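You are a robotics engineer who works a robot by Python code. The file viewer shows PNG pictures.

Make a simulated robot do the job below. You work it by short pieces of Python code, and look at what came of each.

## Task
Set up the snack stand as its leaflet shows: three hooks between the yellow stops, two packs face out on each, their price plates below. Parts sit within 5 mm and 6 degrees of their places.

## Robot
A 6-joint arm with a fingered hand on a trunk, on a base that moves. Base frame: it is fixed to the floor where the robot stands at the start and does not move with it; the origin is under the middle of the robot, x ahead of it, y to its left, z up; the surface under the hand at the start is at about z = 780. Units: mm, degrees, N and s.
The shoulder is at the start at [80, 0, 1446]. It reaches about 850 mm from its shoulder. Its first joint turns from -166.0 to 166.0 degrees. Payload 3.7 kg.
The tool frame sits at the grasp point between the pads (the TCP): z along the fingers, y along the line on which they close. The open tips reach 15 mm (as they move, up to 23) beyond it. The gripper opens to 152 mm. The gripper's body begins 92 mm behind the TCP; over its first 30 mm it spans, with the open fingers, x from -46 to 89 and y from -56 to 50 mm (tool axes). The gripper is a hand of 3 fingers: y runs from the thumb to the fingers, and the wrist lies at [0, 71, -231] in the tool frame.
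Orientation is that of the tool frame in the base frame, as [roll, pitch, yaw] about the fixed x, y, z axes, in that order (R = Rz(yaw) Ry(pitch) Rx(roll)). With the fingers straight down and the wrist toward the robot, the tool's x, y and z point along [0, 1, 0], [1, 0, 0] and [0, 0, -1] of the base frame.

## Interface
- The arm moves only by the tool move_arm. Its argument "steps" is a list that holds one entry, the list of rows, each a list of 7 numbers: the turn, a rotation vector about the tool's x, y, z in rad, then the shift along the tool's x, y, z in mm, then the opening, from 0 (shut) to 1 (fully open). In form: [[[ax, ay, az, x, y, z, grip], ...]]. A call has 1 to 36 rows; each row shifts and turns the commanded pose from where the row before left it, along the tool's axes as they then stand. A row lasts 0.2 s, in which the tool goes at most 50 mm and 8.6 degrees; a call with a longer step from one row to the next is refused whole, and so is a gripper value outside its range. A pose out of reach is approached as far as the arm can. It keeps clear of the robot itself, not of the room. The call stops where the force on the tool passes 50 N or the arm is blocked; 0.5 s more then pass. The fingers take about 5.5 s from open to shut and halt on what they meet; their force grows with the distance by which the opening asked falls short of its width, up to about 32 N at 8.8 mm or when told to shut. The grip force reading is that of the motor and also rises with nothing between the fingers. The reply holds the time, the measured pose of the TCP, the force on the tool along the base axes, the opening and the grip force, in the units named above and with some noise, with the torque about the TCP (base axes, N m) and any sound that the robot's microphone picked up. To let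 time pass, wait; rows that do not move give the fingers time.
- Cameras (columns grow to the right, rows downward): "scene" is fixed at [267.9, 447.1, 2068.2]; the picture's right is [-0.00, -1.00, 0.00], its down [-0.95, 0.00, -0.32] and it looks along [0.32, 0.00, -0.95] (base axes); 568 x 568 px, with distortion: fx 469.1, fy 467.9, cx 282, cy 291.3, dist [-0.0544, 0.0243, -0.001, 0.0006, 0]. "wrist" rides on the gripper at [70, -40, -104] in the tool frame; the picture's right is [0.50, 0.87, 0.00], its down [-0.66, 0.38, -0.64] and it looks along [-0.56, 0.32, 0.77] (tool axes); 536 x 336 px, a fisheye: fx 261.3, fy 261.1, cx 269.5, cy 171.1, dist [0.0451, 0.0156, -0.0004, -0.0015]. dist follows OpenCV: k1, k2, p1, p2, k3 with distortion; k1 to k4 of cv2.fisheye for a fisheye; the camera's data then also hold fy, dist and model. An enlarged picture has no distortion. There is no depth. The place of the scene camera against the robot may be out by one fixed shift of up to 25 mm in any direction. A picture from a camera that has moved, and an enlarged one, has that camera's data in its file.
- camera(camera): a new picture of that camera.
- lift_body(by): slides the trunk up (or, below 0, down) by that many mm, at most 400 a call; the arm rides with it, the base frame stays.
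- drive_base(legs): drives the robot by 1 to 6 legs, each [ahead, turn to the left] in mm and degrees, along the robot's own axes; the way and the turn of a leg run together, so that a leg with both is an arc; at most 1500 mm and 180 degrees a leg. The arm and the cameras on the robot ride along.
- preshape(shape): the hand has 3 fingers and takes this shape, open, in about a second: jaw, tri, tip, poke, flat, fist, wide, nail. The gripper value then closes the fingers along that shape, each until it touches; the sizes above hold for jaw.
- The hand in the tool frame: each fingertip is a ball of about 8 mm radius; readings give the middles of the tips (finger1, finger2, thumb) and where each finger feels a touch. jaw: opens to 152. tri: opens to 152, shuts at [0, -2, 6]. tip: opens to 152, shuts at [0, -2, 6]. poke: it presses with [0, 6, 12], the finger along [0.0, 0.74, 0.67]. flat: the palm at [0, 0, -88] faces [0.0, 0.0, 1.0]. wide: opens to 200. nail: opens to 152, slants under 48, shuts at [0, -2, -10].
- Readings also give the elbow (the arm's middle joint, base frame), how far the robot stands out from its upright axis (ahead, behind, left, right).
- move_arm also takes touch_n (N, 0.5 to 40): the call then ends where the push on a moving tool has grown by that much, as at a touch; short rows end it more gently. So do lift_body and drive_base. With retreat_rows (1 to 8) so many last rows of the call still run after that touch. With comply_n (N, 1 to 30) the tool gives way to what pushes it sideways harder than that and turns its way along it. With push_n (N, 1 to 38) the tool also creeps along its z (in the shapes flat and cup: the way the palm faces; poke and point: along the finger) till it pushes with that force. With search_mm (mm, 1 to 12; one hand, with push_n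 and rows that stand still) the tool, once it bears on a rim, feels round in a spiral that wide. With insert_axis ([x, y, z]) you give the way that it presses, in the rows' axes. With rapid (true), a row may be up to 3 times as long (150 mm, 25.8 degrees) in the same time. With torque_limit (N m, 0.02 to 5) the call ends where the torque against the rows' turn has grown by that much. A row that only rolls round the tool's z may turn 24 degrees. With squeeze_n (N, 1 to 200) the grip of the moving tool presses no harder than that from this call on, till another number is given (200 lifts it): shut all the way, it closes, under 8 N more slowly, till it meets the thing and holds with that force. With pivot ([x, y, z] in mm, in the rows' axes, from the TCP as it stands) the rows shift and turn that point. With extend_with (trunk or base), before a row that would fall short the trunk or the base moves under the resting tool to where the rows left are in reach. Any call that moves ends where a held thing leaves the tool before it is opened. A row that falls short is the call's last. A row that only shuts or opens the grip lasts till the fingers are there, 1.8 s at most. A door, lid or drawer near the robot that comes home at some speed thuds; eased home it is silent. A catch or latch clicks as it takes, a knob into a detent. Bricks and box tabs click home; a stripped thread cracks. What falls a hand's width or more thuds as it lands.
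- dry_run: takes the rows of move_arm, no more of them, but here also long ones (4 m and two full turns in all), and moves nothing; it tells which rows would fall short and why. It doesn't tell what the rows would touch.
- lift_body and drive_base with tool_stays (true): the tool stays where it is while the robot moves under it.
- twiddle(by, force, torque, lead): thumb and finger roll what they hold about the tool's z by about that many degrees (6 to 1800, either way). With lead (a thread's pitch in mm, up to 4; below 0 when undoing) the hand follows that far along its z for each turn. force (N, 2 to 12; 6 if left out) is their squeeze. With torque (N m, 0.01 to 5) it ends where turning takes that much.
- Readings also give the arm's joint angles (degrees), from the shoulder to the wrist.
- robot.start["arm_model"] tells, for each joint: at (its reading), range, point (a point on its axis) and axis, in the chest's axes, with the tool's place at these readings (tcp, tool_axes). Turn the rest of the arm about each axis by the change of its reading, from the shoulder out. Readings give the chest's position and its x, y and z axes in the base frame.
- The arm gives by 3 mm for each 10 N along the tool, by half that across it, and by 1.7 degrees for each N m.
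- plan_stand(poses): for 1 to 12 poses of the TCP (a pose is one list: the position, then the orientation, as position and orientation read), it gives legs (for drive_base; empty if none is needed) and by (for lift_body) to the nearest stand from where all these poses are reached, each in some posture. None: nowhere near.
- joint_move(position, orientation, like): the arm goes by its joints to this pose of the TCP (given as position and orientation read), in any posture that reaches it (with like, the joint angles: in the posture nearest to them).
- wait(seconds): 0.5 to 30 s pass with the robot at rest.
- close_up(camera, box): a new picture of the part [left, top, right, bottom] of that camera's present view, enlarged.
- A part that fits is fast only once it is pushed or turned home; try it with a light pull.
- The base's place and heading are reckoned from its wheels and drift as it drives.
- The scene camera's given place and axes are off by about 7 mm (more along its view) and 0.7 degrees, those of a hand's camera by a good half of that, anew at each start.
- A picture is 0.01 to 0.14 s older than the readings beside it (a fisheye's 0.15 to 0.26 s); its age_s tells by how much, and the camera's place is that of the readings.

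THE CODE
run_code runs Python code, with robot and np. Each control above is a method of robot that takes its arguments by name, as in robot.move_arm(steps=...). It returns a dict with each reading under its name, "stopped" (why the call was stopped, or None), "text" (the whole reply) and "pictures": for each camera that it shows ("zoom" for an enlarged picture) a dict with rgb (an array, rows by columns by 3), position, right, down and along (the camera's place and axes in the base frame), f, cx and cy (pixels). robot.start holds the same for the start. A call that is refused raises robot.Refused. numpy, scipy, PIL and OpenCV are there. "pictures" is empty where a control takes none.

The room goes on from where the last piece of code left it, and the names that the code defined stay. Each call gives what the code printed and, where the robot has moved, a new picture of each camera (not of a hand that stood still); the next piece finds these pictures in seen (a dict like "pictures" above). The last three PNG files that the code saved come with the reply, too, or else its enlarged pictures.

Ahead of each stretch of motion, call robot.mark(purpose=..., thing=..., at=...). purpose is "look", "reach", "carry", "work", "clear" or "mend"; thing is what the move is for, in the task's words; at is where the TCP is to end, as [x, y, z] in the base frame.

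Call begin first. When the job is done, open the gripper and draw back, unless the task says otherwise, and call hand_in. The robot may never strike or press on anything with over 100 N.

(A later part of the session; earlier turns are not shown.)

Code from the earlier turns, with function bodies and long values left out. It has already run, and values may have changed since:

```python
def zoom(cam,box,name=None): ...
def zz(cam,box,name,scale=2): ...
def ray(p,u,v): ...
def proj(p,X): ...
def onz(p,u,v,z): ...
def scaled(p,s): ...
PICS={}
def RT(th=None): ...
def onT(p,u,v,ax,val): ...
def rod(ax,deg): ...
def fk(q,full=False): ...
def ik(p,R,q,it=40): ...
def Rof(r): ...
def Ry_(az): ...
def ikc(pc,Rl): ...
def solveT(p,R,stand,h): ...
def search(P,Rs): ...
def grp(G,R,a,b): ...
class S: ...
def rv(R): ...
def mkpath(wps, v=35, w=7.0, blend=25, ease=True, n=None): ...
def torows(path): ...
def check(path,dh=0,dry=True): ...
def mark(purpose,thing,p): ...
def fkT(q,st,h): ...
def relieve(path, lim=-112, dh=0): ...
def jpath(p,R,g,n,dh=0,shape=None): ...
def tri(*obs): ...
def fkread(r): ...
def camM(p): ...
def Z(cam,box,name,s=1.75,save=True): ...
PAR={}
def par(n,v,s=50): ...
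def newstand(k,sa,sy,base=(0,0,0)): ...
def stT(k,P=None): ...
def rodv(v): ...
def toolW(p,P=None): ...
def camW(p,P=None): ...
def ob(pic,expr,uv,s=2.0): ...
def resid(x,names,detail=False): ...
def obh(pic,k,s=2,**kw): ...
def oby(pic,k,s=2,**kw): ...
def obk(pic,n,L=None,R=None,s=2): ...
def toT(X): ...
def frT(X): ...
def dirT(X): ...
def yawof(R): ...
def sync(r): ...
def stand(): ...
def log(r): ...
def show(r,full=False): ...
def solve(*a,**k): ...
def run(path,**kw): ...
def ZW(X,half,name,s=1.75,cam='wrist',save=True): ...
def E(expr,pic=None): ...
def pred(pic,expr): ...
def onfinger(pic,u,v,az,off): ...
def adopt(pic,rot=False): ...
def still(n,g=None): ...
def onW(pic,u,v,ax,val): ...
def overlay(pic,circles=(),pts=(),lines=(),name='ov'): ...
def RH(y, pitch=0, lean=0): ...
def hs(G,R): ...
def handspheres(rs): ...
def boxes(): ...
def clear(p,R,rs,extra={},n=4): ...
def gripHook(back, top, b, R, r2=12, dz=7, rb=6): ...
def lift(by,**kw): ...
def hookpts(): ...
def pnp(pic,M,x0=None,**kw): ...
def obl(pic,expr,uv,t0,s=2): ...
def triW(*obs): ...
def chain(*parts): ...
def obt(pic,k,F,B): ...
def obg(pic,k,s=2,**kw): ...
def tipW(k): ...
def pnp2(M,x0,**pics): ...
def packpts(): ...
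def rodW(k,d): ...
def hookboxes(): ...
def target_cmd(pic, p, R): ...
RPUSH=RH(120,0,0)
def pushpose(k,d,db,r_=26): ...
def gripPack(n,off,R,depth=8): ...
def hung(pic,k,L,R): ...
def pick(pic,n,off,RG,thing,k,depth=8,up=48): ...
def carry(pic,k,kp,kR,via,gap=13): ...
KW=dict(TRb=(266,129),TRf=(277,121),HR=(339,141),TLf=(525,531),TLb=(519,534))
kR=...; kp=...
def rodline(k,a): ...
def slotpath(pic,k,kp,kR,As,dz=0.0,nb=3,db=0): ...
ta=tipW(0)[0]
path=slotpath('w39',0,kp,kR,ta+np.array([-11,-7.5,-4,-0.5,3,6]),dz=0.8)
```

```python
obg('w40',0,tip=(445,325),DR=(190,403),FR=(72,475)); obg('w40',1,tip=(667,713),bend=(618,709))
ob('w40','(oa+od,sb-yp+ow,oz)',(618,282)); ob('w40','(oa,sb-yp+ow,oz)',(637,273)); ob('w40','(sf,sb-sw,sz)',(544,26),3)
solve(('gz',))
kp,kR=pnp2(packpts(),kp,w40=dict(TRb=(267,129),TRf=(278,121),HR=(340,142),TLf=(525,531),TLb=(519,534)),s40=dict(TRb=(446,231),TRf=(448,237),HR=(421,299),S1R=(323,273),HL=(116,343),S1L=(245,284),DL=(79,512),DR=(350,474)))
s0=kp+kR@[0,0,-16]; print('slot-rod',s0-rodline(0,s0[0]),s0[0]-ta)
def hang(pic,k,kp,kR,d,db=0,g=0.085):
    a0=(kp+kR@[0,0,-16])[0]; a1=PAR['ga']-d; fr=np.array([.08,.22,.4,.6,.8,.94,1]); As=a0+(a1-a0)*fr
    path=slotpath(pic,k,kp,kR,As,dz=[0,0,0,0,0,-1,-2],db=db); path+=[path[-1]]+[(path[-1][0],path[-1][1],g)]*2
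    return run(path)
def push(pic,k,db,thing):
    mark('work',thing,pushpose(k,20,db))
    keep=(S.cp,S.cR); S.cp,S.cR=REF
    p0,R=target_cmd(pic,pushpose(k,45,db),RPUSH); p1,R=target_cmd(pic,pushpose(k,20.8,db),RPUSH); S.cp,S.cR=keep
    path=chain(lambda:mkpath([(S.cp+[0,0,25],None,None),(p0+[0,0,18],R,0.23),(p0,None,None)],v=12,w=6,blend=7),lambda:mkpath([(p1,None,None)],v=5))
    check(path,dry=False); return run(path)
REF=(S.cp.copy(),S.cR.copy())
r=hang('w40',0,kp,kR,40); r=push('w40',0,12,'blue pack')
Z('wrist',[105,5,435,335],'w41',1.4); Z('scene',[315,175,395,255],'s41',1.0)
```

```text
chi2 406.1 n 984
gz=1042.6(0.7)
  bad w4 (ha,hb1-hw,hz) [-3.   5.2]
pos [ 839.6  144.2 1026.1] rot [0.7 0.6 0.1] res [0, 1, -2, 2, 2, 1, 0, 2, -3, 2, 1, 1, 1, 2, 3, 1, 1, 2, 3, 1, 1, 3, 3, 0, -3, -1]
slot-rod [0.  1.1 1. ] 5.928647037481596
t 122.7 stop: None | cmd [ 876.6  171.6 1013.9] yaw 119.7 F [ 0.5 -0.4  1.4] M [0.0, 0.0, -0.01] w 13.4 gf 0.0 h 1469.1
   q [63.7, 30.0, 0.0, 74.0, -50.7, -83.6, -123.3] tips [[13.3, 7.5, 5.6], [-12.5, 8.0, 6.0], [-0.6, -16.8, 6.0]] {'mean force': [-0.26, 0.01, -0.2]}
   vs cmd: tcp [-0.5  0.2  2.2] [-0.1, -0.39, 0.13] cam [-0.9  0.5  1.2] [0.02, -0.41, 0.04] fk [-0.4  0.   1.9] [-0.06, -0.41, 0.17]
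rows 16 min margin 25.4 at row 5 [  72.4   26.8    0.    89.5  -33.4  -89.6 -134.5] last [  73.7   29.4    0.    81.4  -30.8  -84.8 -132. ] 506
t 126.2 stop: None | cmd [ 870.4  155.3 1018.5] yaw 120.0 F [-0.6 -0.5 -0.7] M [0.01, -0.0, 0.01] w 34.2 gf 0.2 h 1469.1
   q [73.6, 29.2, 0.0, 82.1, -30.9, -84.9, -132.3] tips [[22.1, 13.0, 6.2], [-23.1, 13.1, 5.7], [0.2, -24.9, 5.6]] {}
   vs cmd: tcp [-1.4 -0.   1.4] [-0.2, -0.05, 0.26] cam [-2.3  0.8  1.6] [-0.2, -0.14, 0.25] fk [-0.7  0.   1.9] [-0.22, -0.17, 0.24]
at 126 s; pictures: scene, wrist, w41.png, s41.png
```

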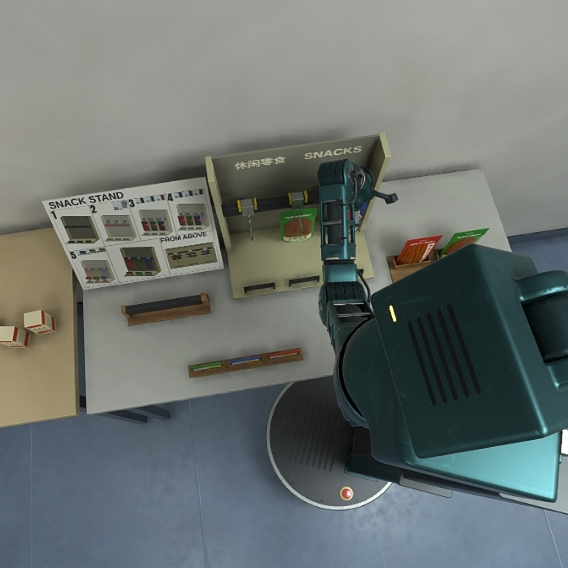

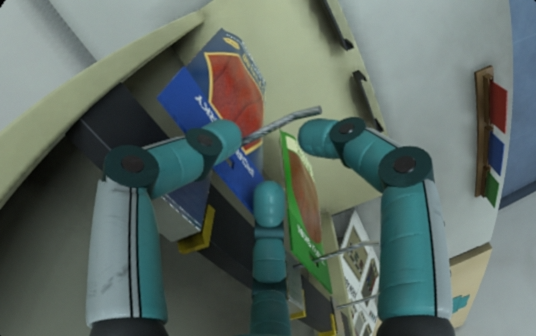

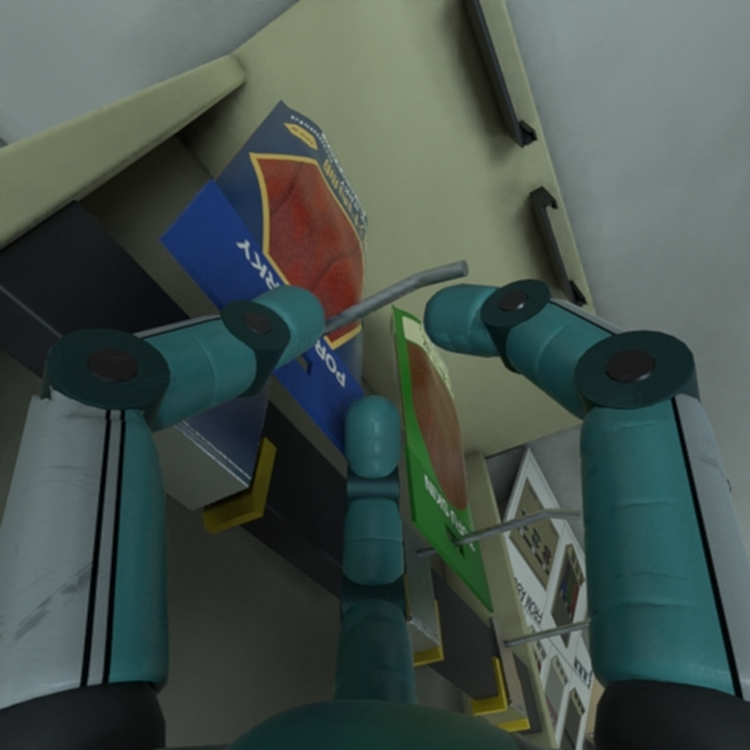

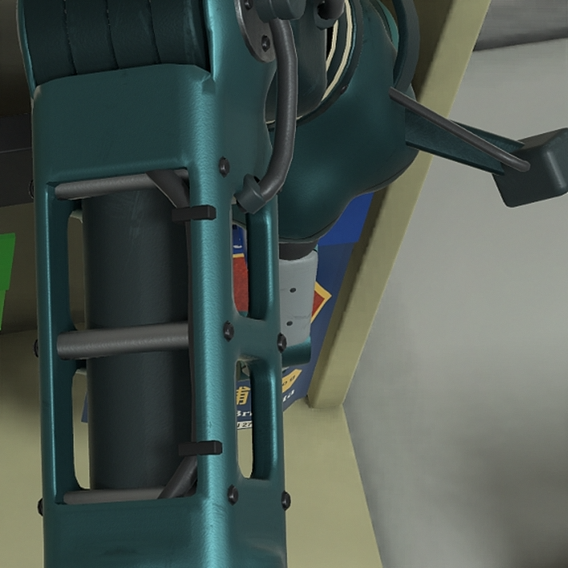

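```python
for lean in (0,8,14):
    R=RH(120,-1.5,lean); p=rodW(2,40)+[3.8,28,5]-R[:,2]*5.8; print(lean,clear(p,R,(15,15,15),hookboxes(),4),clear(p+[0,0,25],R,(18,18,18),hookboxes(),2),solveT(p+[-60,0,5],R,*stand())[0].round())
print(clear(pushpose(2,20,12),RPUSH,(26,)*3,hookboxes(),4),clear(pushpose(2,20,-12),RPUSH,(26,)*3,hookboxes(),4))
S.cp=S.mp.copy()
mark('clear','blue pack',S.cp+[-14,0,22])
path=mkpath([(S.cp+[-6,0,3],None,None),(S.cp+[-14,0,22],None,None)],n=3,ease=False,blend=4); r=run(path)
RG=RH(120,0,12); K=gripPack('BL',28,RG)
mark('reach','red pack',K)
path=mkpath([(S.cp+[-45,-35,8],None,None),(K+[5,20,60],RG,0.2),(K+[0,0,30],None,None)],v=38,blend=40); check(path,dry=False)
print(min(clear(p,R,(26,)*3,hookboxes())[0][1] for p,R,g in path))
r=run(path)
Z('wrist',[120,0,420,300],'w42',1.4); Z('scene',[310,170,390,250],'s42',1.3)
for n in ('BL',): print(n,pred('w42','(ka%s,kb%s+kw,kz)'%(n,n)),pred('w42','(ka%s,kb%s-kw,kz)'%(n,n)))
```

```text
0 [('postL', (-1.2, 'f150.0')), ('head2', (4.6, 'f-90.1')), ('rod2', (4.8, 'f-90.2')), ('stop1-1', (5.5, 'f-90.1'))] [('postL', (-2.3, 'f150.1')), ('head2', (12.6, 'f-90.1'))] 9.0
8 [('postL', (-1.2, 'f150.0')), ('stop1-1', (2.1, 'f-90.0')), ('rod2', (2.4, 'f-90.2')), ('head2', (2.5, 'f-90.1'))] [('postL', (-2.5, 'f150.0')), ('head2', (11.0, 'f-90.1'))] 9.0
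14 [('rod2', (0.4, 'f-90.2')), ('postL', (1.0, 'f150.0')), ('stop1-1', (1.6, 'f-90.1')), ('head2', (2.7, 'f-90.1'))] [('postL', (-1.1, 'f150.0')), ('head2', (9.7, 'f-90.1'))] 10.0
[('postL', (2.0, 'f150.1')), ('tip2', (3.2, 'f30.2')), ('rod2', (3.3, 'f-90.2')), ('stop1-1', (9.3, 'f-90.1'))] [('tip2', (3.2, 'f30.2')), ('rod2', (3.3, 'f150.2')), ('stop11', (9.8, 'f150.1')), ('head2', (12.1, 'f150.1'))]
t 127.4 stop: None | cmd [ 854.9  155.5 1042.1] yaw 120.0 F [-0.6 -0.3  0.4] M [-0.02, -0.04, -0.01] w 34.2 gf 0.0 h 1469.1
   q [73.9, 27.8, 0.0, 89.4, -30.6, -89.9, -135.5] tips [[22.1, 13.0, 6.2], [-23.1, 13.1, 5.7], [0.2, -24.9, 5.6]] {}
   vs cmd: tcp [ 0.  -0.2  0.3] [-0.23, -0.19, 0.26] cam [ 0.5 -0.2  0.1] [-0.12, -0.24, 0.16] fk [-0.2 -0.4 -0.5] [-0.15, -0.15, 0.18]
rows 8 min margin 16.9 at row 7 [ 103.5   31.8    0.    71.2   -6.6  -73.7 -155.1] last [ 103.5   31.8    0.    71.2   -6.6  -73.7 -155.1] 533
(22.4, 'f150.2')
t 129.5 stop: None | cmd [795.5 -22.8 984.1] yaw 120.6 F [ 0.4 -0.1  0.2] M [-0.04, -0.01, -0.01] w 30.4 gf 0.0 h 1469.1
   q [103.7, 32.1, 0.0, 71.0, -6.7, -73.6, -155.3] tips [[19.6, 12.1, 5.8], [-20.8, 12.1, 6.2], [0.5, -22.0, 6.1]] {}
   vs cmd: tcp [ 0.1 -2.6  1.2] [-0.15, -0.01, 0.07] cam [-0.3 -1.   1. ] [-0.1, -0.06, -0.0] fk [-0.3 -2.7  1.5] [-0.19, 0.04, 0.02]
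BL [404.  395.9] [186.5 110.4]
at 129 s; pictures: scene, wrist, w42.png, s42.png
```

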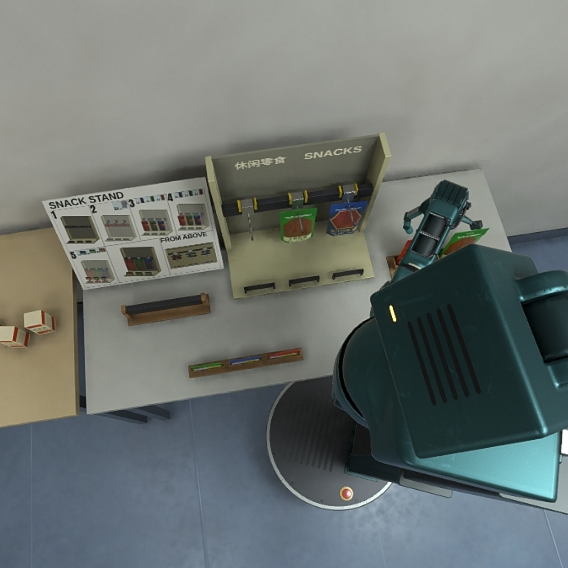

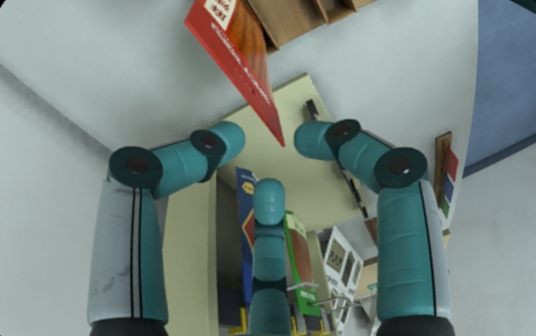

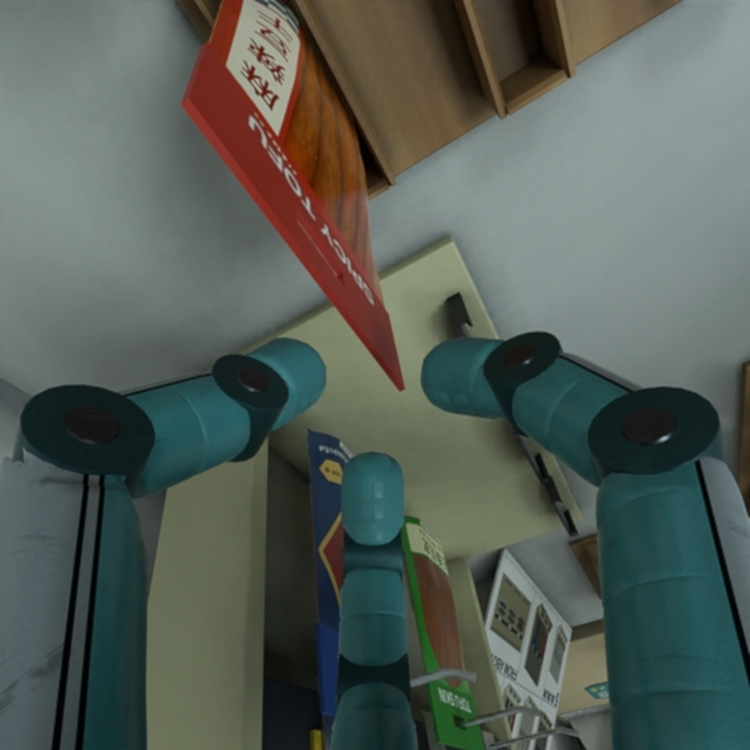

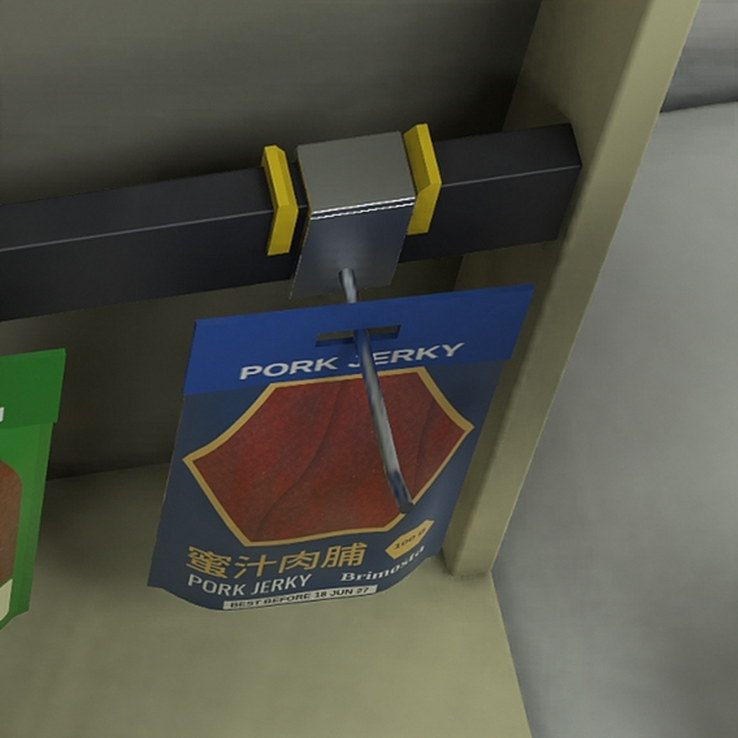

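```python
hung('s42',0,(195,320),(533,283))
obk('w42','BL',(402,390),(184,104)); ob('w42','(sf,sb-sw,sz)',(451,233),3); ob('w42','(sf,sb+sw,sz)',(583,522),3); obg('w42',0,tip=(476,678))
solve(('kz','kaBL','kbBL'))
def pick(pic,n,off,RG,thing,k,depth=8,up=48):
    p,R=target_cmd(pic,gripPack(n,off,RG,depth),RG); print('move',p-S.cp)
    path=chain(lambda:mkpath([(p,R,None)],v=12),lambda:still(1),lambda:still(3,0.0)); r=run(path,squeeze_n=16)
    if r['stopped']: return r
    mark('carry',thing,rodW(k,36)+[0,off,10])
    return run(mkpath([(S.cp+[0,0,up],None,None)],v=14))
RG=RH(120,0,6)
r=pick('w42','BL',28.5,RG,'red pack',2)
Z('wrist',[105,5,435,335],'w43')
```

```text
hook 0 from face 18.5 side -0.9 yaw -2.3 width 96.2
chi2 419.7 n 994
kz=956.3(0.8), kaBL=792.3(0.6), kbBL=-49.5(0.6)
  bad w4 (ha,hb1-hw,hz) [-3.   5.3]
  bad w42 (sf,sb-sw,sz) [2.6 8.6]
move [  0.3   1.3 -32.5]
t 133.2 stop: None | cmd [795.8 -21.5 951.5] yaw 120.1 F [ 0.4 -0.6 -0.5] M [-0.02, 0.01, -0.01] w 0.2 gf 16.4 h 1469.1
   q [100.8, 28.5, 0.0, 69.5, -13.3, -65.3, -151.6] tips [[8.8, 3.9, 5.9], [-6.3, 2.7, 4.4], [0.1, -5.9, 5.6]] {'mean force': [-0.18, 0.0, -0.01], 'touch': [[3.5, 1.5, 6.6], None, None]}
   vs cmd: tcp [-0.2  0.5 -1.3] [-0.14, -0.08, -0.04] cam [ 0.5  0.3 -1.5] [-0.06, -0.13, -0.07] fk [ 0.7 -0.6  0.6] [-0.18, -0.15, 0.0]
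t 134.9 stop: None | cmd [795.8 -21.5 999.5] yaw 120.1 F [-0.3  0.5 -1.6] M [0.01, 0.02, 0.0] w 0.2 gf 16.6 h 1469.1
   q [100.8, 29.1, 0.0, 78.7, -12.5, -74.8, -153.9] tips [[8.8, 3.9, 5.9], [-6.3, 2.7, 4.4], [0.1, -5.9, 5.6]] {'touch': [[4.3, 2.2, 6.5], None, None]}
   vs cmd: tcp [-0.8  1.1 -0.7] [-0.14, -0.08, -0.04] cam [-0.4  1.9 -1.6] [-0.1, -0.21, 0.02] fk [-0.1 -0.  -0.5] [-0.2, -0.2, -0.0]
at 135 s; pictures: scene, wrist, w43.png
```

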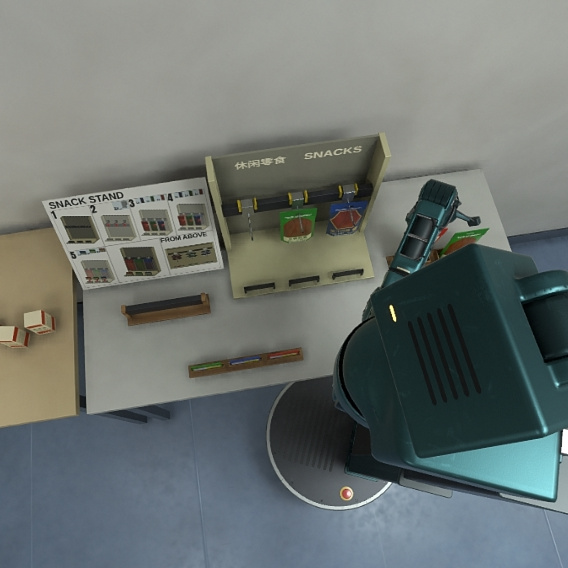

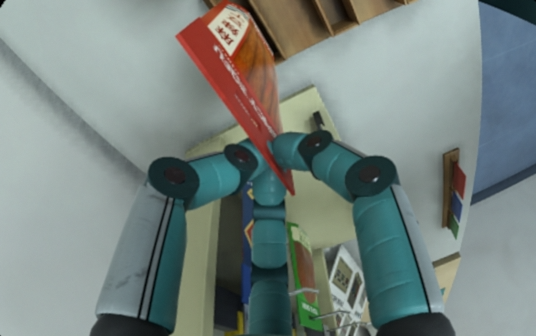

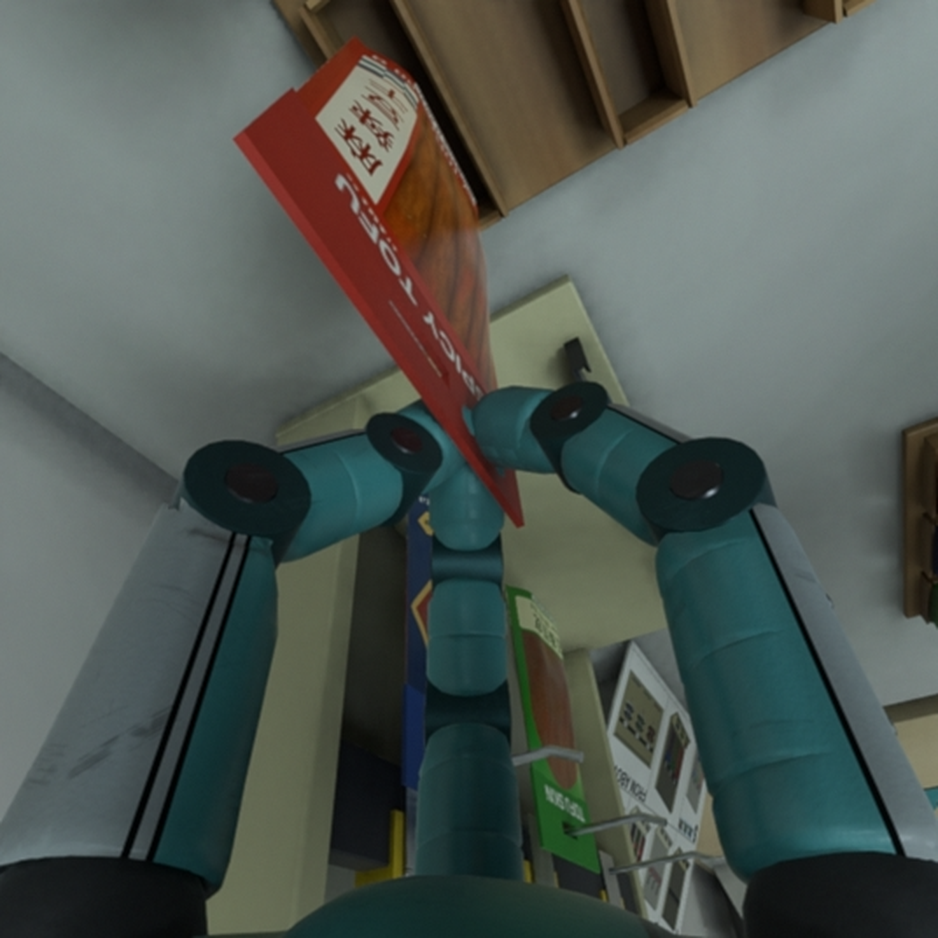

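```python
KW=dict(TRb=(232,139),TRf=(243,131),HR=(293,87),TLf=(525,524),TLb=(519,527),DR=(355,36))
kp,kR=pnp('w43',packpts(),**KW)
def check(path,dh=0,dry=False):
    st,h=stand(); o=[solveT(p,R,st,h+dh) for p,R,g in path]; i=int(np.argmin([x[0] for x in o]))
    print('rows',len(path),'min margin %.1f at row'%o[i][0],i,o[i][1],'last',o[-1][1],'%.0f'%o[-1][2])
    assert o[i][0]>0.3,'joint limit'
    if dry:
        t=robot.dry_run(steps=[torows(path)])['text']; print(t.split('\n')[0]); assert 'fall short' not in t
r=carry('w43',2,kp,kR,[S.cp+[-18,100,20]])
Z('wrist',[105,5,435,335],'w44'); Z('scene',[215,195,295,275],'s44',1.2)
```

```text
w43 pos [ 790.7  -48.3 1002.7] rel [ -4.7 -28.7   4.8] rot(roll,pitch,yaw) [ 2.8 -1.  -0.8] sd [0.2 0.1 0.4 0.2 0.2 0.2] res 1.3
rows 18 min margin 5.9 at row 13 [  38.9   23.     0.    94.2  -39.1 -109.1 -109.3] last [  39.7   30.1    0.    82.1  -38.  -104.7 -106.5] 504
t 138.7 stop: None | cmd [ 825.2  431.7 1023.3] yaw 120.8 F [0.1 0.9 0.1] M [0.01, -0.01, 0.01] w 0.4 gf 16.0 h 1469.1
   q [39.7, 29.7, 0.0, 82.6, -38.2, -104.7, -106.7] tips [[8.8, 3.9, 5.9], [-6.3, 2.7, 4.4], [0.1, -5.9, 5.6]] {'touch': [[4.2, 1.9, 6.8], None, None]}
   vs cmd: tcp [-2.2 -1.3 -2.1] [-0.19, 0.04, -0.02] cam [-2.1 -0.2 -1.5] [-0.13, -0.13, 0.06] fk [-1.8 -1.5 -0.4] [-0.14, -0.05, 0.02]
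at 139 s; pictures: scene, wrist, w44.png, s44.png
```

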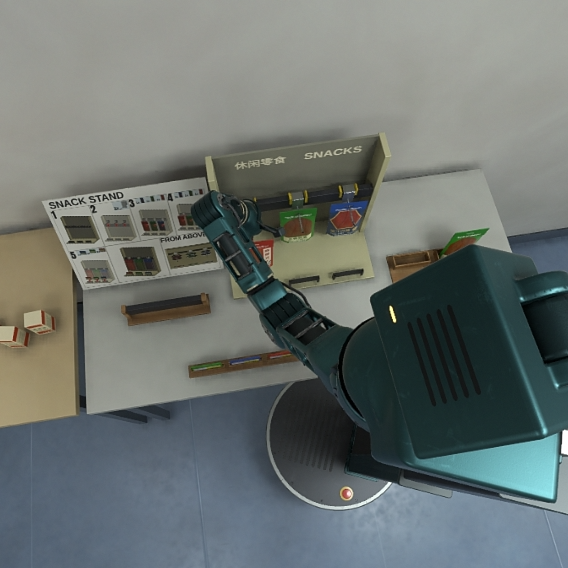

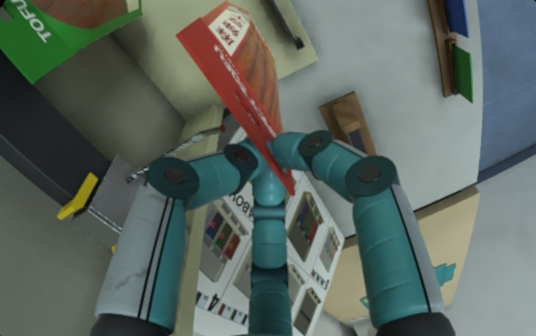

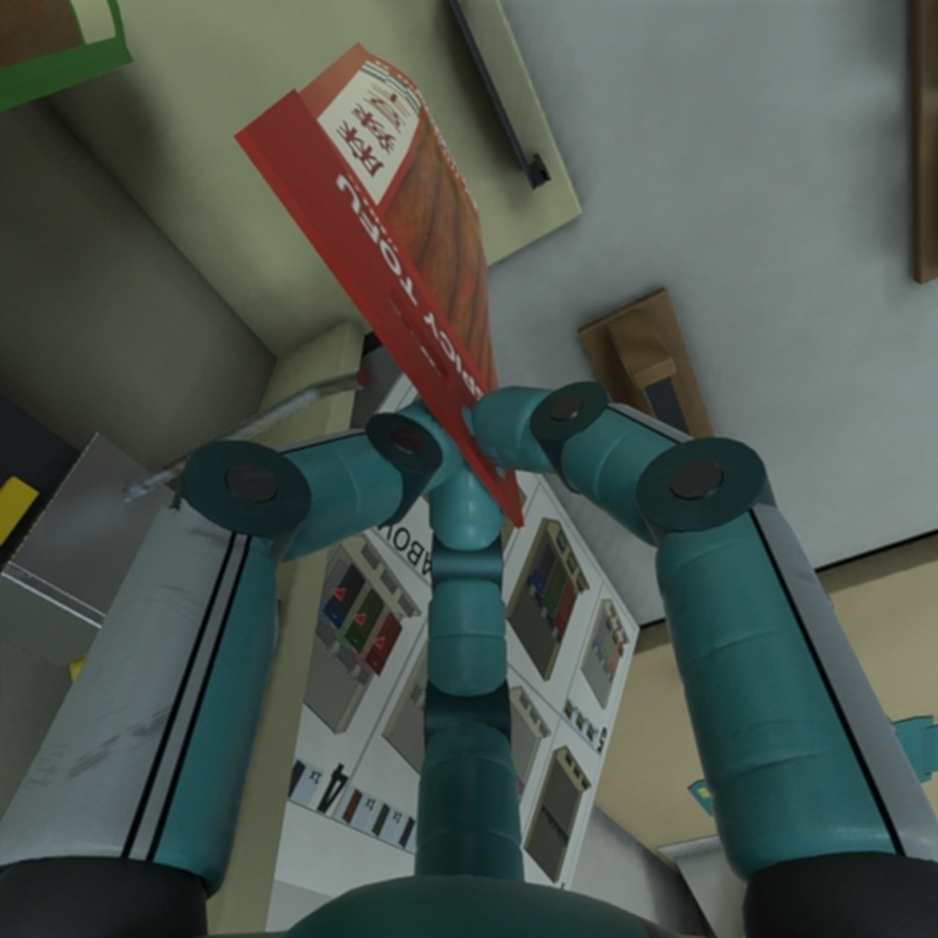

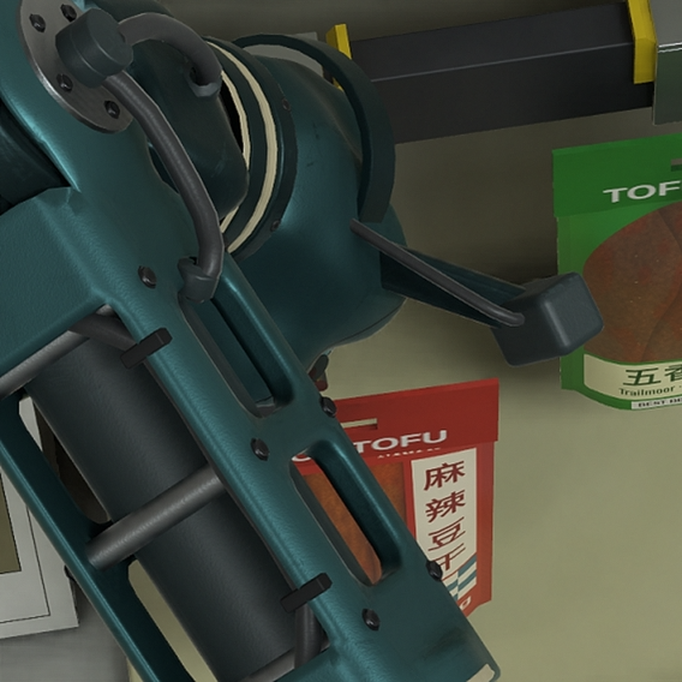

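```python
obg('w44',2,tip=(363,379),bend=(320,391),DR=(97,431),FR=(4,570),root=(127,495)); obg('s44',2,tip=(321,383))
ob('w44','(oa+od,sb+yp+ow,oz)',(532,191)); ob('w44','(oa,sb+yp+ow,oz)',(551,179)); ob('w44','(sf,sb+sw,sz)',(582,212),3); ob('w44','(ca,cb,cz)',(665,286),3)
solve(('gz',))
KW=dict(TRb=(233,139),TRf=(244,131),HR=(295,89),TLf=(525,524),TLb=(519,527),DR=(359,41))
kp,kR=pnp('w44',packpts(),**KW); print('slot-tip',kp+kR@[0,0,-16]-tipW(2))
kp,kR=pnp2(packpts(),kp,w44=KW,s44=dict(TRb=(498,378),TRf=(499,385),HR=(497,439),S1R=(378,418),DR=(491,600)))
e=kp+kR@[0,0,-16]-tipW(2); print('slot-tip',e,triW(('w44',363,379),('s44',321,383)),tipW(2))
ta=tipW(2)[0]
path=slotpath('w44',2,kp,kR,ta+np.array([-13,-9,-5,-1,3,6]),dz=0.6); r=run(path)
Z('wrist',[105,5,435,335],'w45'); Z('scene',[215,195,295,275],'s45',1.2)
```

```text
chi2 426.7 n 1014
gz=1042.4(0.7)
  bad w4 (ha,hb1-hw,hz) [-3.   5.2]
  bad w42 (sf,sb-sw,sz) [2.6 8.7]
w44 pos [ 817.8  402.6 1027.9] rel [ -4.  -28.4   5.7] rot(roll,pitch,yaw) [0.6 0.4 0.2] sd [0.2 0.1 0.4 0.2 0.2 0.2] res 1.3
slot-tip [-16.   -2.2   0.9]
pos [ 817.8  402.4 1028.3] rot [0.7 0.3 0.2] res [-2, 0, -1, -1, -2, -1, 1, 1, -1, 1, 0, 1, -3, 1, -2, 1, 0, 3, -2, 4, 1, 0]
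slot-tip [-16.   -2.4   1.3] (array([ 833.6,  404.7, 1011.9]), [0.1, 0.1]) [ 833.7  405.  1011. ]
t 140.4 stop: None | cmd [ 847.3  434.2 1020.2] yaw 120.6 F [-0.1  0.4 -0.9] M [0.01, 0.01, -0.04] w 0.4 gf 16.2 h 1469.1
   q [40.2, 33.5, 0.0, 74.5, -38.2, -100.9, -104.5] tips [[8.8, 3.9, 5.9], [-6.3, 2.7, 4.4], [0.1, -5.9, 5.6]] {'touch': [[3.4, 2.2, 5.0], None, None]}
   vs cmd: tcp [ 1.3  1.1 -3.2] [-0.07, -0.08, 0.06] cam [-0.   0.8 -1.9] [0.02, -0.13, 0.09] fk [-0.5 -0.3 -2.2] [-0.08, -0.02, 0.16]
at 140 s; pictures: scene, wrist, w45.png, s45.png
```

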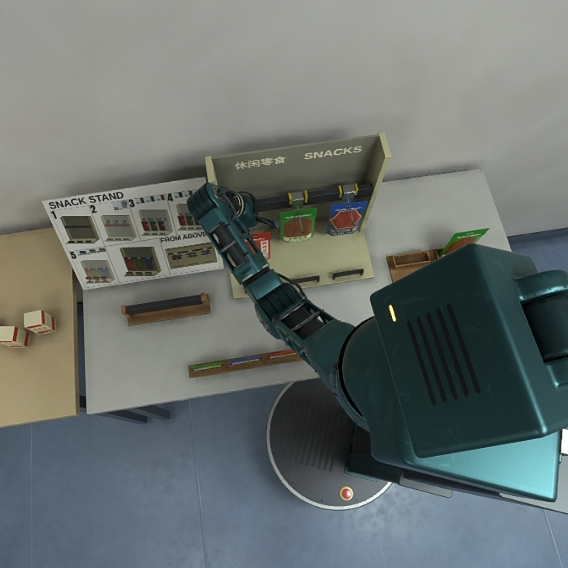

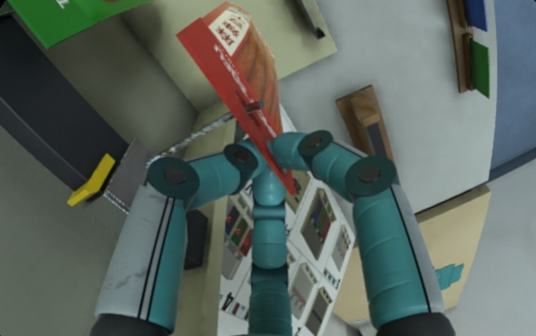

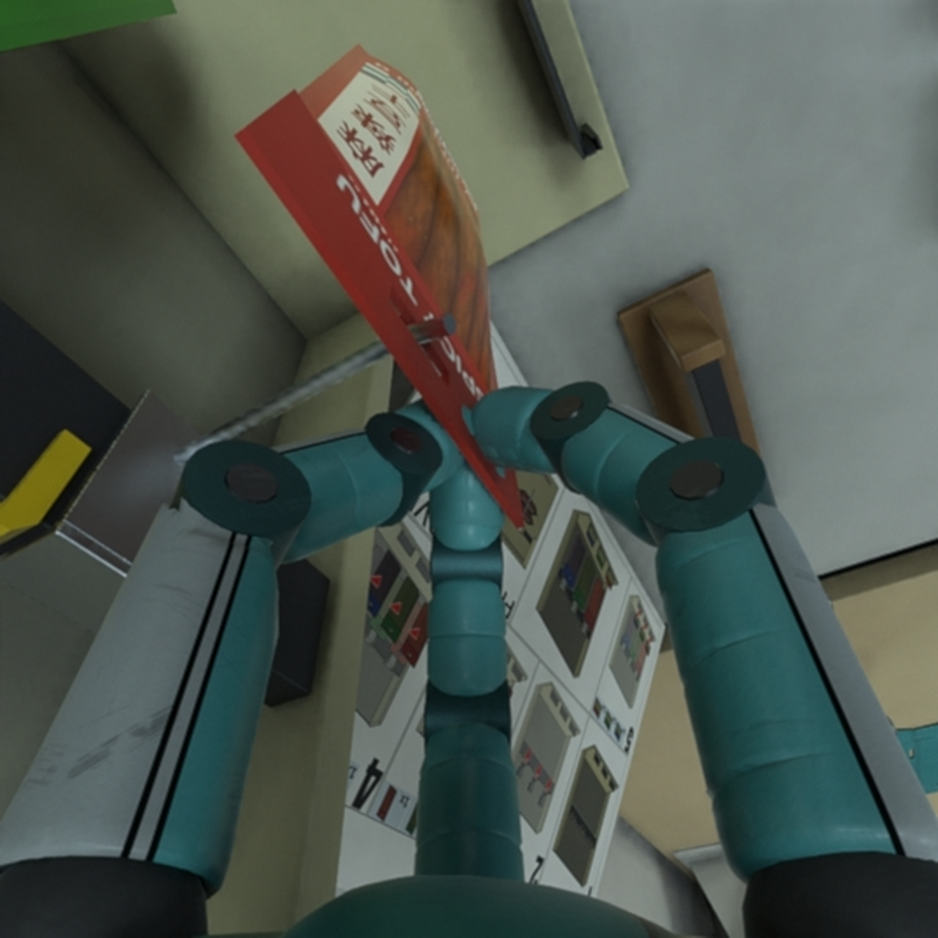

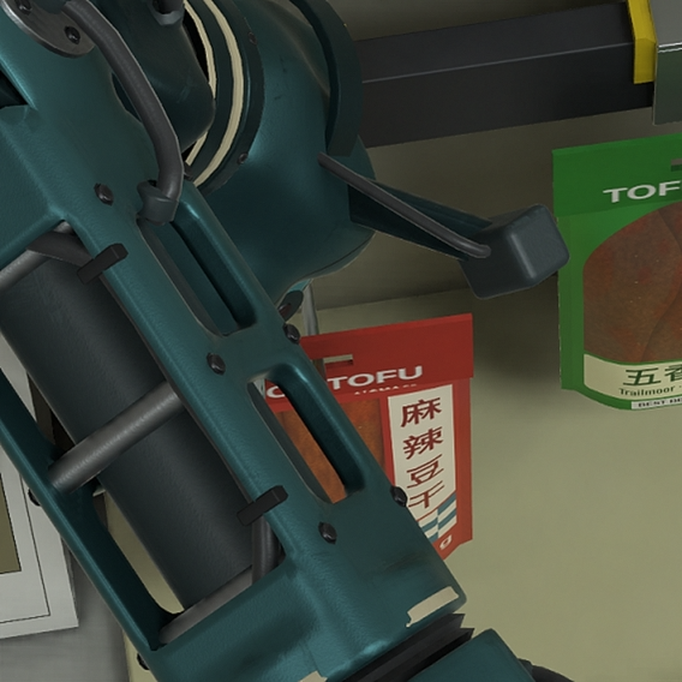

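```python
obg('w45',2,tip=(449,323),DR=(149,388),FR=(55,531),root=(178,459))
ob('w45','(oa+od,sb+yp+ow,oz)',(582,160)); ob('w45','(oa,sb+yp+ow,oz)',(603,148)); ob('w45','(sf,sb+sw,sz)',(630,188),3); ob('w45','(ca,cb,cz)',(711,267),3)
solve(('gz',),thr=3)
kp,kR=pnp2(packpts(),kp,w45=dict(TRb=(234,138),TRf=(245,130),HR=(295,89),TLb=(519,527),DR=(360,43)),s45=dict(TRb=(472,313),TRf=(473,320),HR=(473,376),S1R=(352,353),DR=(472,538)))
s0=kp+kR@[0,0,-16]; print('slot-rod',s0-rodline(2,s0[0]),s0[0]-ta)
def push(pic,k,db,thing,d0):
    mark('work',thing,pushpose(k,20,db))
    keep=(S.cp,S.cR); S.cp,S.cR=REF
    p0,R=target_cmd(pic,pushpose(k,d0,db),RPUSH); p1,R=target_cmd(pic,pushpose(k,21.5,db),RPUSH); S.cp,S.cR=keep
    path=chain(lambda:mkpath([(S.cp+[0,0,25],None,None),(p0+[0,0,18],R,0.23),(p0,None,None)],v=12,w=6,blend=7),lambda:mkpath([(p1,None,None)],v=5))
    check(path,dry=False); return run(path)
REF=(S.cp.copy(),S.cR.copy())
r=hang('w45',2,kp,kR,46); r=push('w45',2,-12,'red pack',51)
Z('wrist',[105,5,435,335],'w46',1.4)
```

```text
chi2 430.4 n 1030
gz=1042.4(0.7)
pos [ 842.1  406.4 1024. ] rot [ 0.3 -0.   0.1] res [-2, 0, 0, -1, -1, -2, 0, 1, 1, 0, -3, 0, -3, 0, 0, 1, -1, 3, 0, -1]
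slot-rod [ 0.   1.5 -0. ] 8.362061304059807
t 143.3 stop: None | cmd [ 870.8  432.7 1016.1] yaw 120.5 F [-0.4  0.3  0.4] M [-0.01, -0.01, 0.02] w 11.5 gf 0.1 h 1469.1
   q [41.2, 37.8, 0.0, 65.7, -38.1, -97.1, -102.3] tips [[13.3, 7.3, 5.5], [-11.6, 6.8, 7.1], [0.0, -15.3, 6.3]] {'mean force': [-0.12, 0.47, -0.1]}
   vs cmd: tcp [-1.1  1.3 -2.6] [-0.27, -0.03, -0.18] cam [-0.3  1.3 -1.3] [-0.17, -0.12, -0.29] fk [-0.7  0.9 -1. ] [-0.23, -0.07, -0.23]
rows 18 min margin 10.9 at row 6 [  43.    31.5    0.    82.5  -40.8 -104.1 -110.8] last [  44.6   34.7    0.    72.5  -39.9  -98.  -107.5] 530
t 147.2 stop: None | cmd [ 869.3  392.2 1021.9] yaw 119.9 F [-0.2  0.6  0.6] M [-0.01, 0.02, 0.0] w 33.0 gf 0.1 h 1469.1
   q [44.6, 34.6, 0.0, 72.4, -39.9, -97.8, -107.3] tips [[21.8, 13.9, 5.8], [-21.6, 13.4, 6.2], [0.2, -25.5, 5.3]] {}
   vs cmd: tcp [-0.7  0.3 -1.7] [0.1, -0.01, 0.06] cam [ 0.   0.7 -2.3] [0.0, -0.18, -0.01] fk [-0.7  0.1 -1.3] [0.03, 0.0, -0.0]
at 148 s; pictures: scene, wrist, w46.png
```

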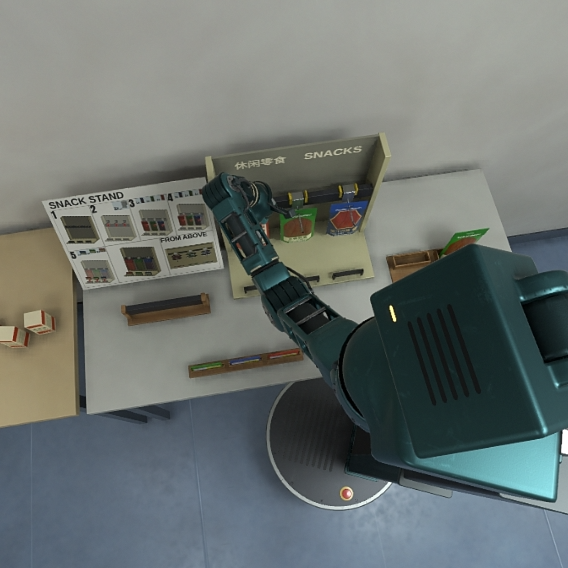

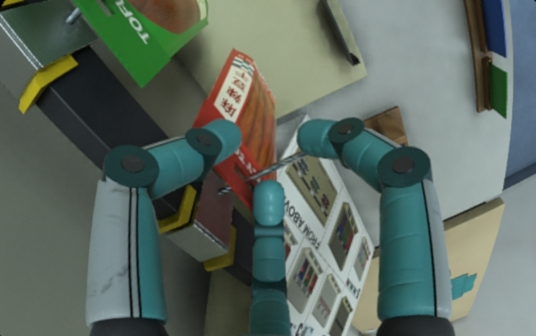

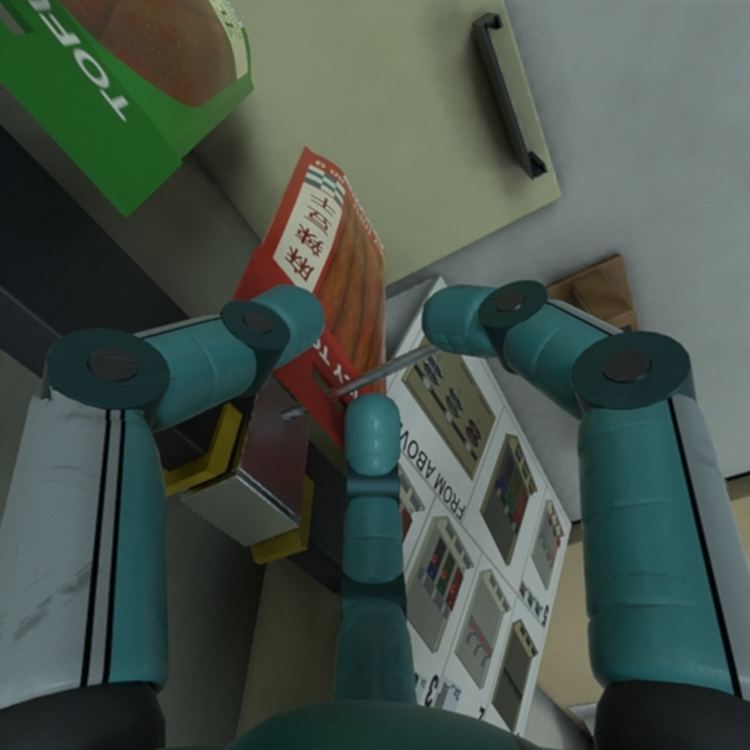

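```python
S.cp=S.mp.copy()
mark('clear','red pack',S.cp+[-14,0,22])
path=mkpath([(S.cp+[-6,0,3],None,None),(S.cp+[-14,0,22],None,None)],n=3,ease=False,blend=4); r=run(path)
RG=RH(120,0,-12); K=gripPack('MR',28,RG,7)
mark('reach','blue pack',K)
path=mkpath([(S.cp+[-60,-60,8],None,None),(K+[8,35,58],RG,0.2),(K+[0,0,29],None,None)],v=45,blend=50); check(path,dry=True)
print(min(clear(p,R,(26,)*3,hookboxes())[0][1] for p,R,g in path))
r=run(path)
Z('wrist',[120,0,420,300],'w47',1.4); Z('scene',[210,185,290,265],'s47',1.3)
for n in ('MR','FR','BR'): print(n,pred('w47','(ka%s,kb%s+kw,kz)'%(n,n)),pred('w47','(ka%s,kb%s-kw,kz)'%(n,n)))
```

```text
t 149.1 stop: None | cmd [ 854.8  392.6 1042.1] yaw 119.9 F [-0.1  0.6 -1. ] M [-0.03, -0.0, 0.03] w 33.0 gf 0.1 h 1469.1
   q [43.9, 33.1, 0.0, 80.3, -40.8, -103.0, -110.9] tips [[21.8, 13.9, 5.8], [-21.6, 13.4, 6.2], [0.2, -25.5, 5.3]] {}
   vs cmd: tcp [0.4 1.4 0.4] [0.15, -0.1, 0.06] cam [-0.2  0.5  0.5] [0.08, -0.15, -0.01] fk [-0.2  0.5  1.5] [0.08, -0.13, -0.01]
rows 15 min margin 4.7 at row 14 [ 114.4   23.2    0.    80.3  -16.1  -55.4 -167.3] last [ 114.4   23.2    0.    80.3  -16.1  -55.4 -167.3] 509
every row is in reach
(20.8, 'f150.2')
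t 152.6 stop: None | cmd [ 705.7 -152.2  983.9] yaw 120.6 F [ 0.3 -0.3  0. ] M [-0.02, 0.02, 0.02] w 30.1 gf 0.0 h 1469.1
   q [114.3, 23.6, 0.0, 79.8, -16.2, -55.1, -167.1] tips [[20.2, 12.1, 5.8], [-20.3, 11.5, 5.9], [0.2, -23.8, 6.1]] {}
   vs cmd: tcp [ 3.  -1.2  0.2] [-0.03, -0.09, 0.1] cam [ 1.  -1.2  0.1] [0.06, -0.05, 0.08] fk [ 2.2 -0.9  0.1] [0.03, -0.06, 0.05]
MR [422.9 432.4] [250.1 128.2]
FR [725.6 300.4] [ 618.6 -139.6]
BR [207.8 526.3] [ 14.1 299.7]
at 153 s; pictures: scene, wrist, w47.png, s47.png
```

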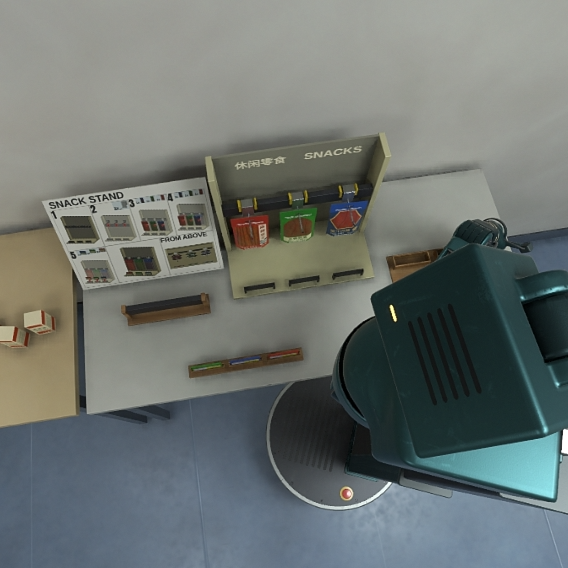

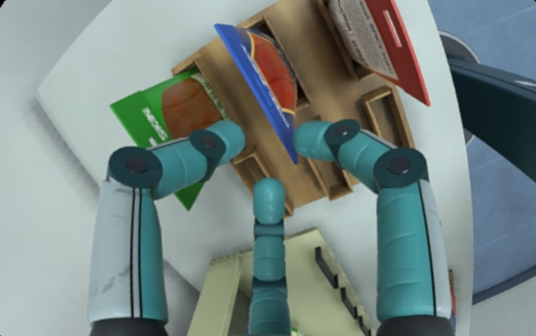

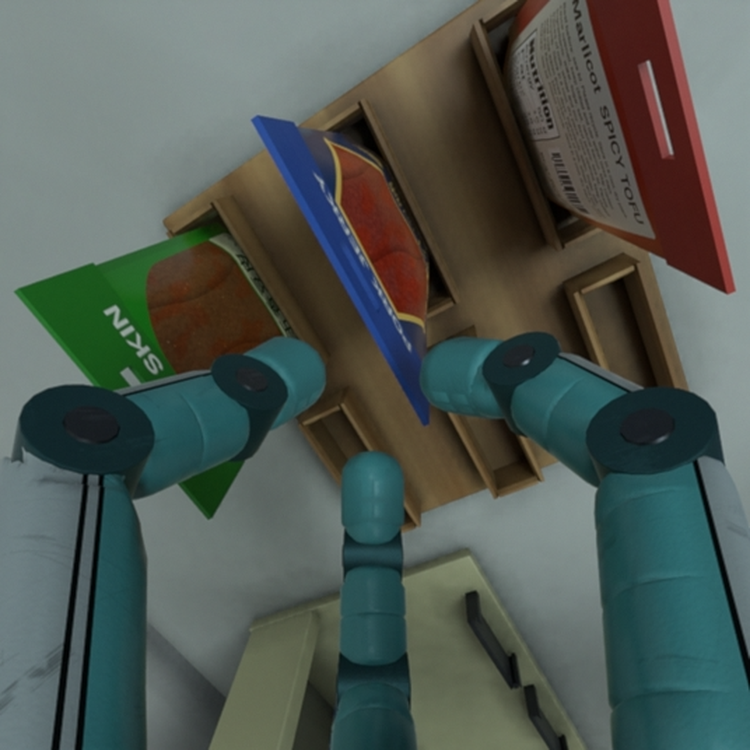

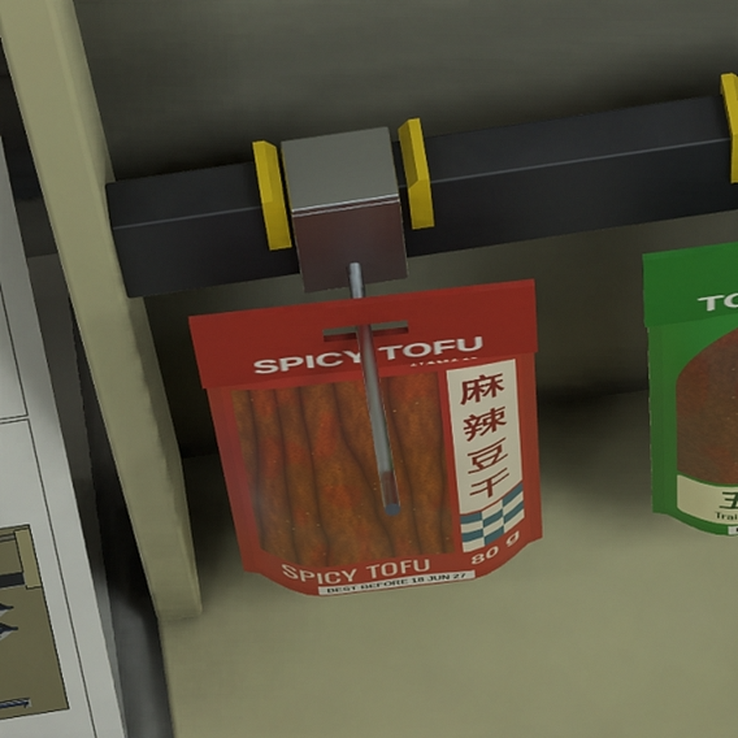

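```python
hung('s47',2,(189,316),(535,279))
obk('w47','MR',(426,424),(254,117)); obk('w47','FR',L=(732,292)); obk('w47','BR',(210,519),(16,289)); ob('w47','(sf,sb-sw,sz)',(468,549),3); ob('w47','(oa,sb-yp-ow,sz)',(477,589)); ob('w47','(oa+od,sb-yp+ow,oz)',(512,690))
solve(('kz','kaMR','kbMR'),thr=3)
r=pick('w47','MR',28,RG,'blue pack',0,depth=6.5)
Z('wrist',[105,5,435,335],'w48')
```

```text
hook 2 from face 18.4 side -0.2 yaw -2.5 width 96.2
chi2 443.0 n 1046
kz=956.3(0.8), kaMR=702.4(0.7), kbMR=-181.7(0.7)
move [ -3.   -0.5 -29.4]
t 155.9 stop: None | cmd [ 703.  -152.7  954.6] yaw 120.5 F [-0.7 -0.2 -0.2] M [0.0, 0.02, -0.03] w 0.0 gf 16.0 h 1469.1
   q [114.6, 22.8, 0.0, 75.2, -17.2, -49.7, -165.6] tips [[7.4, 4.6, 7.6], [-6.3, 4.3, 5.5], [0.0, -6.2, 6.6]] {'mean force': [-0.14, -0.04, 0.09], 'touch': [[4.4, 1.5, 6.9], None, [0.7, -1.9, 5.8]]}
   vs cmd: tcp [ 1.6 -1.3  2.9] [0.03, -0.24, 0.14] cam [0.9 0.  1.9] [0.2, -0.31, 0.23] fk [ 1.4 -0.5  2.7] [0.03, -0.2, 0.26]
t 157.4 stop: None | cmd [ 703.  -152.7 1002.6] yaw 120.5 F [-0.1  0.3 -1.5] M [0.02, -0.0, -0.01] w 0.0 gf 15.7 h 1469.1
   q [114.9, 23.3, 0.0, 84.4, -15.0, -59.0, -169.1] tips [[7.4, 4.6, 7.6], [-6.3, 4.3, 5.5], [0.0, -6.2, 6.6]] {'touch': [[4.5, 1.8, 7.4], None, [1.0, -1.7, 6.2]]}
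   vs cmd: tcp [-0.1  0.6  0.7] [0.07, -0.33, 0.24] cam [-0.2  1.   1.7] [0.14, -0.42, 0.25] fk [-1.1 -0.6  0.5] [0.12, -0.27, 0.15]
at 157 s; pictures: scene, wrist, w48.png
```

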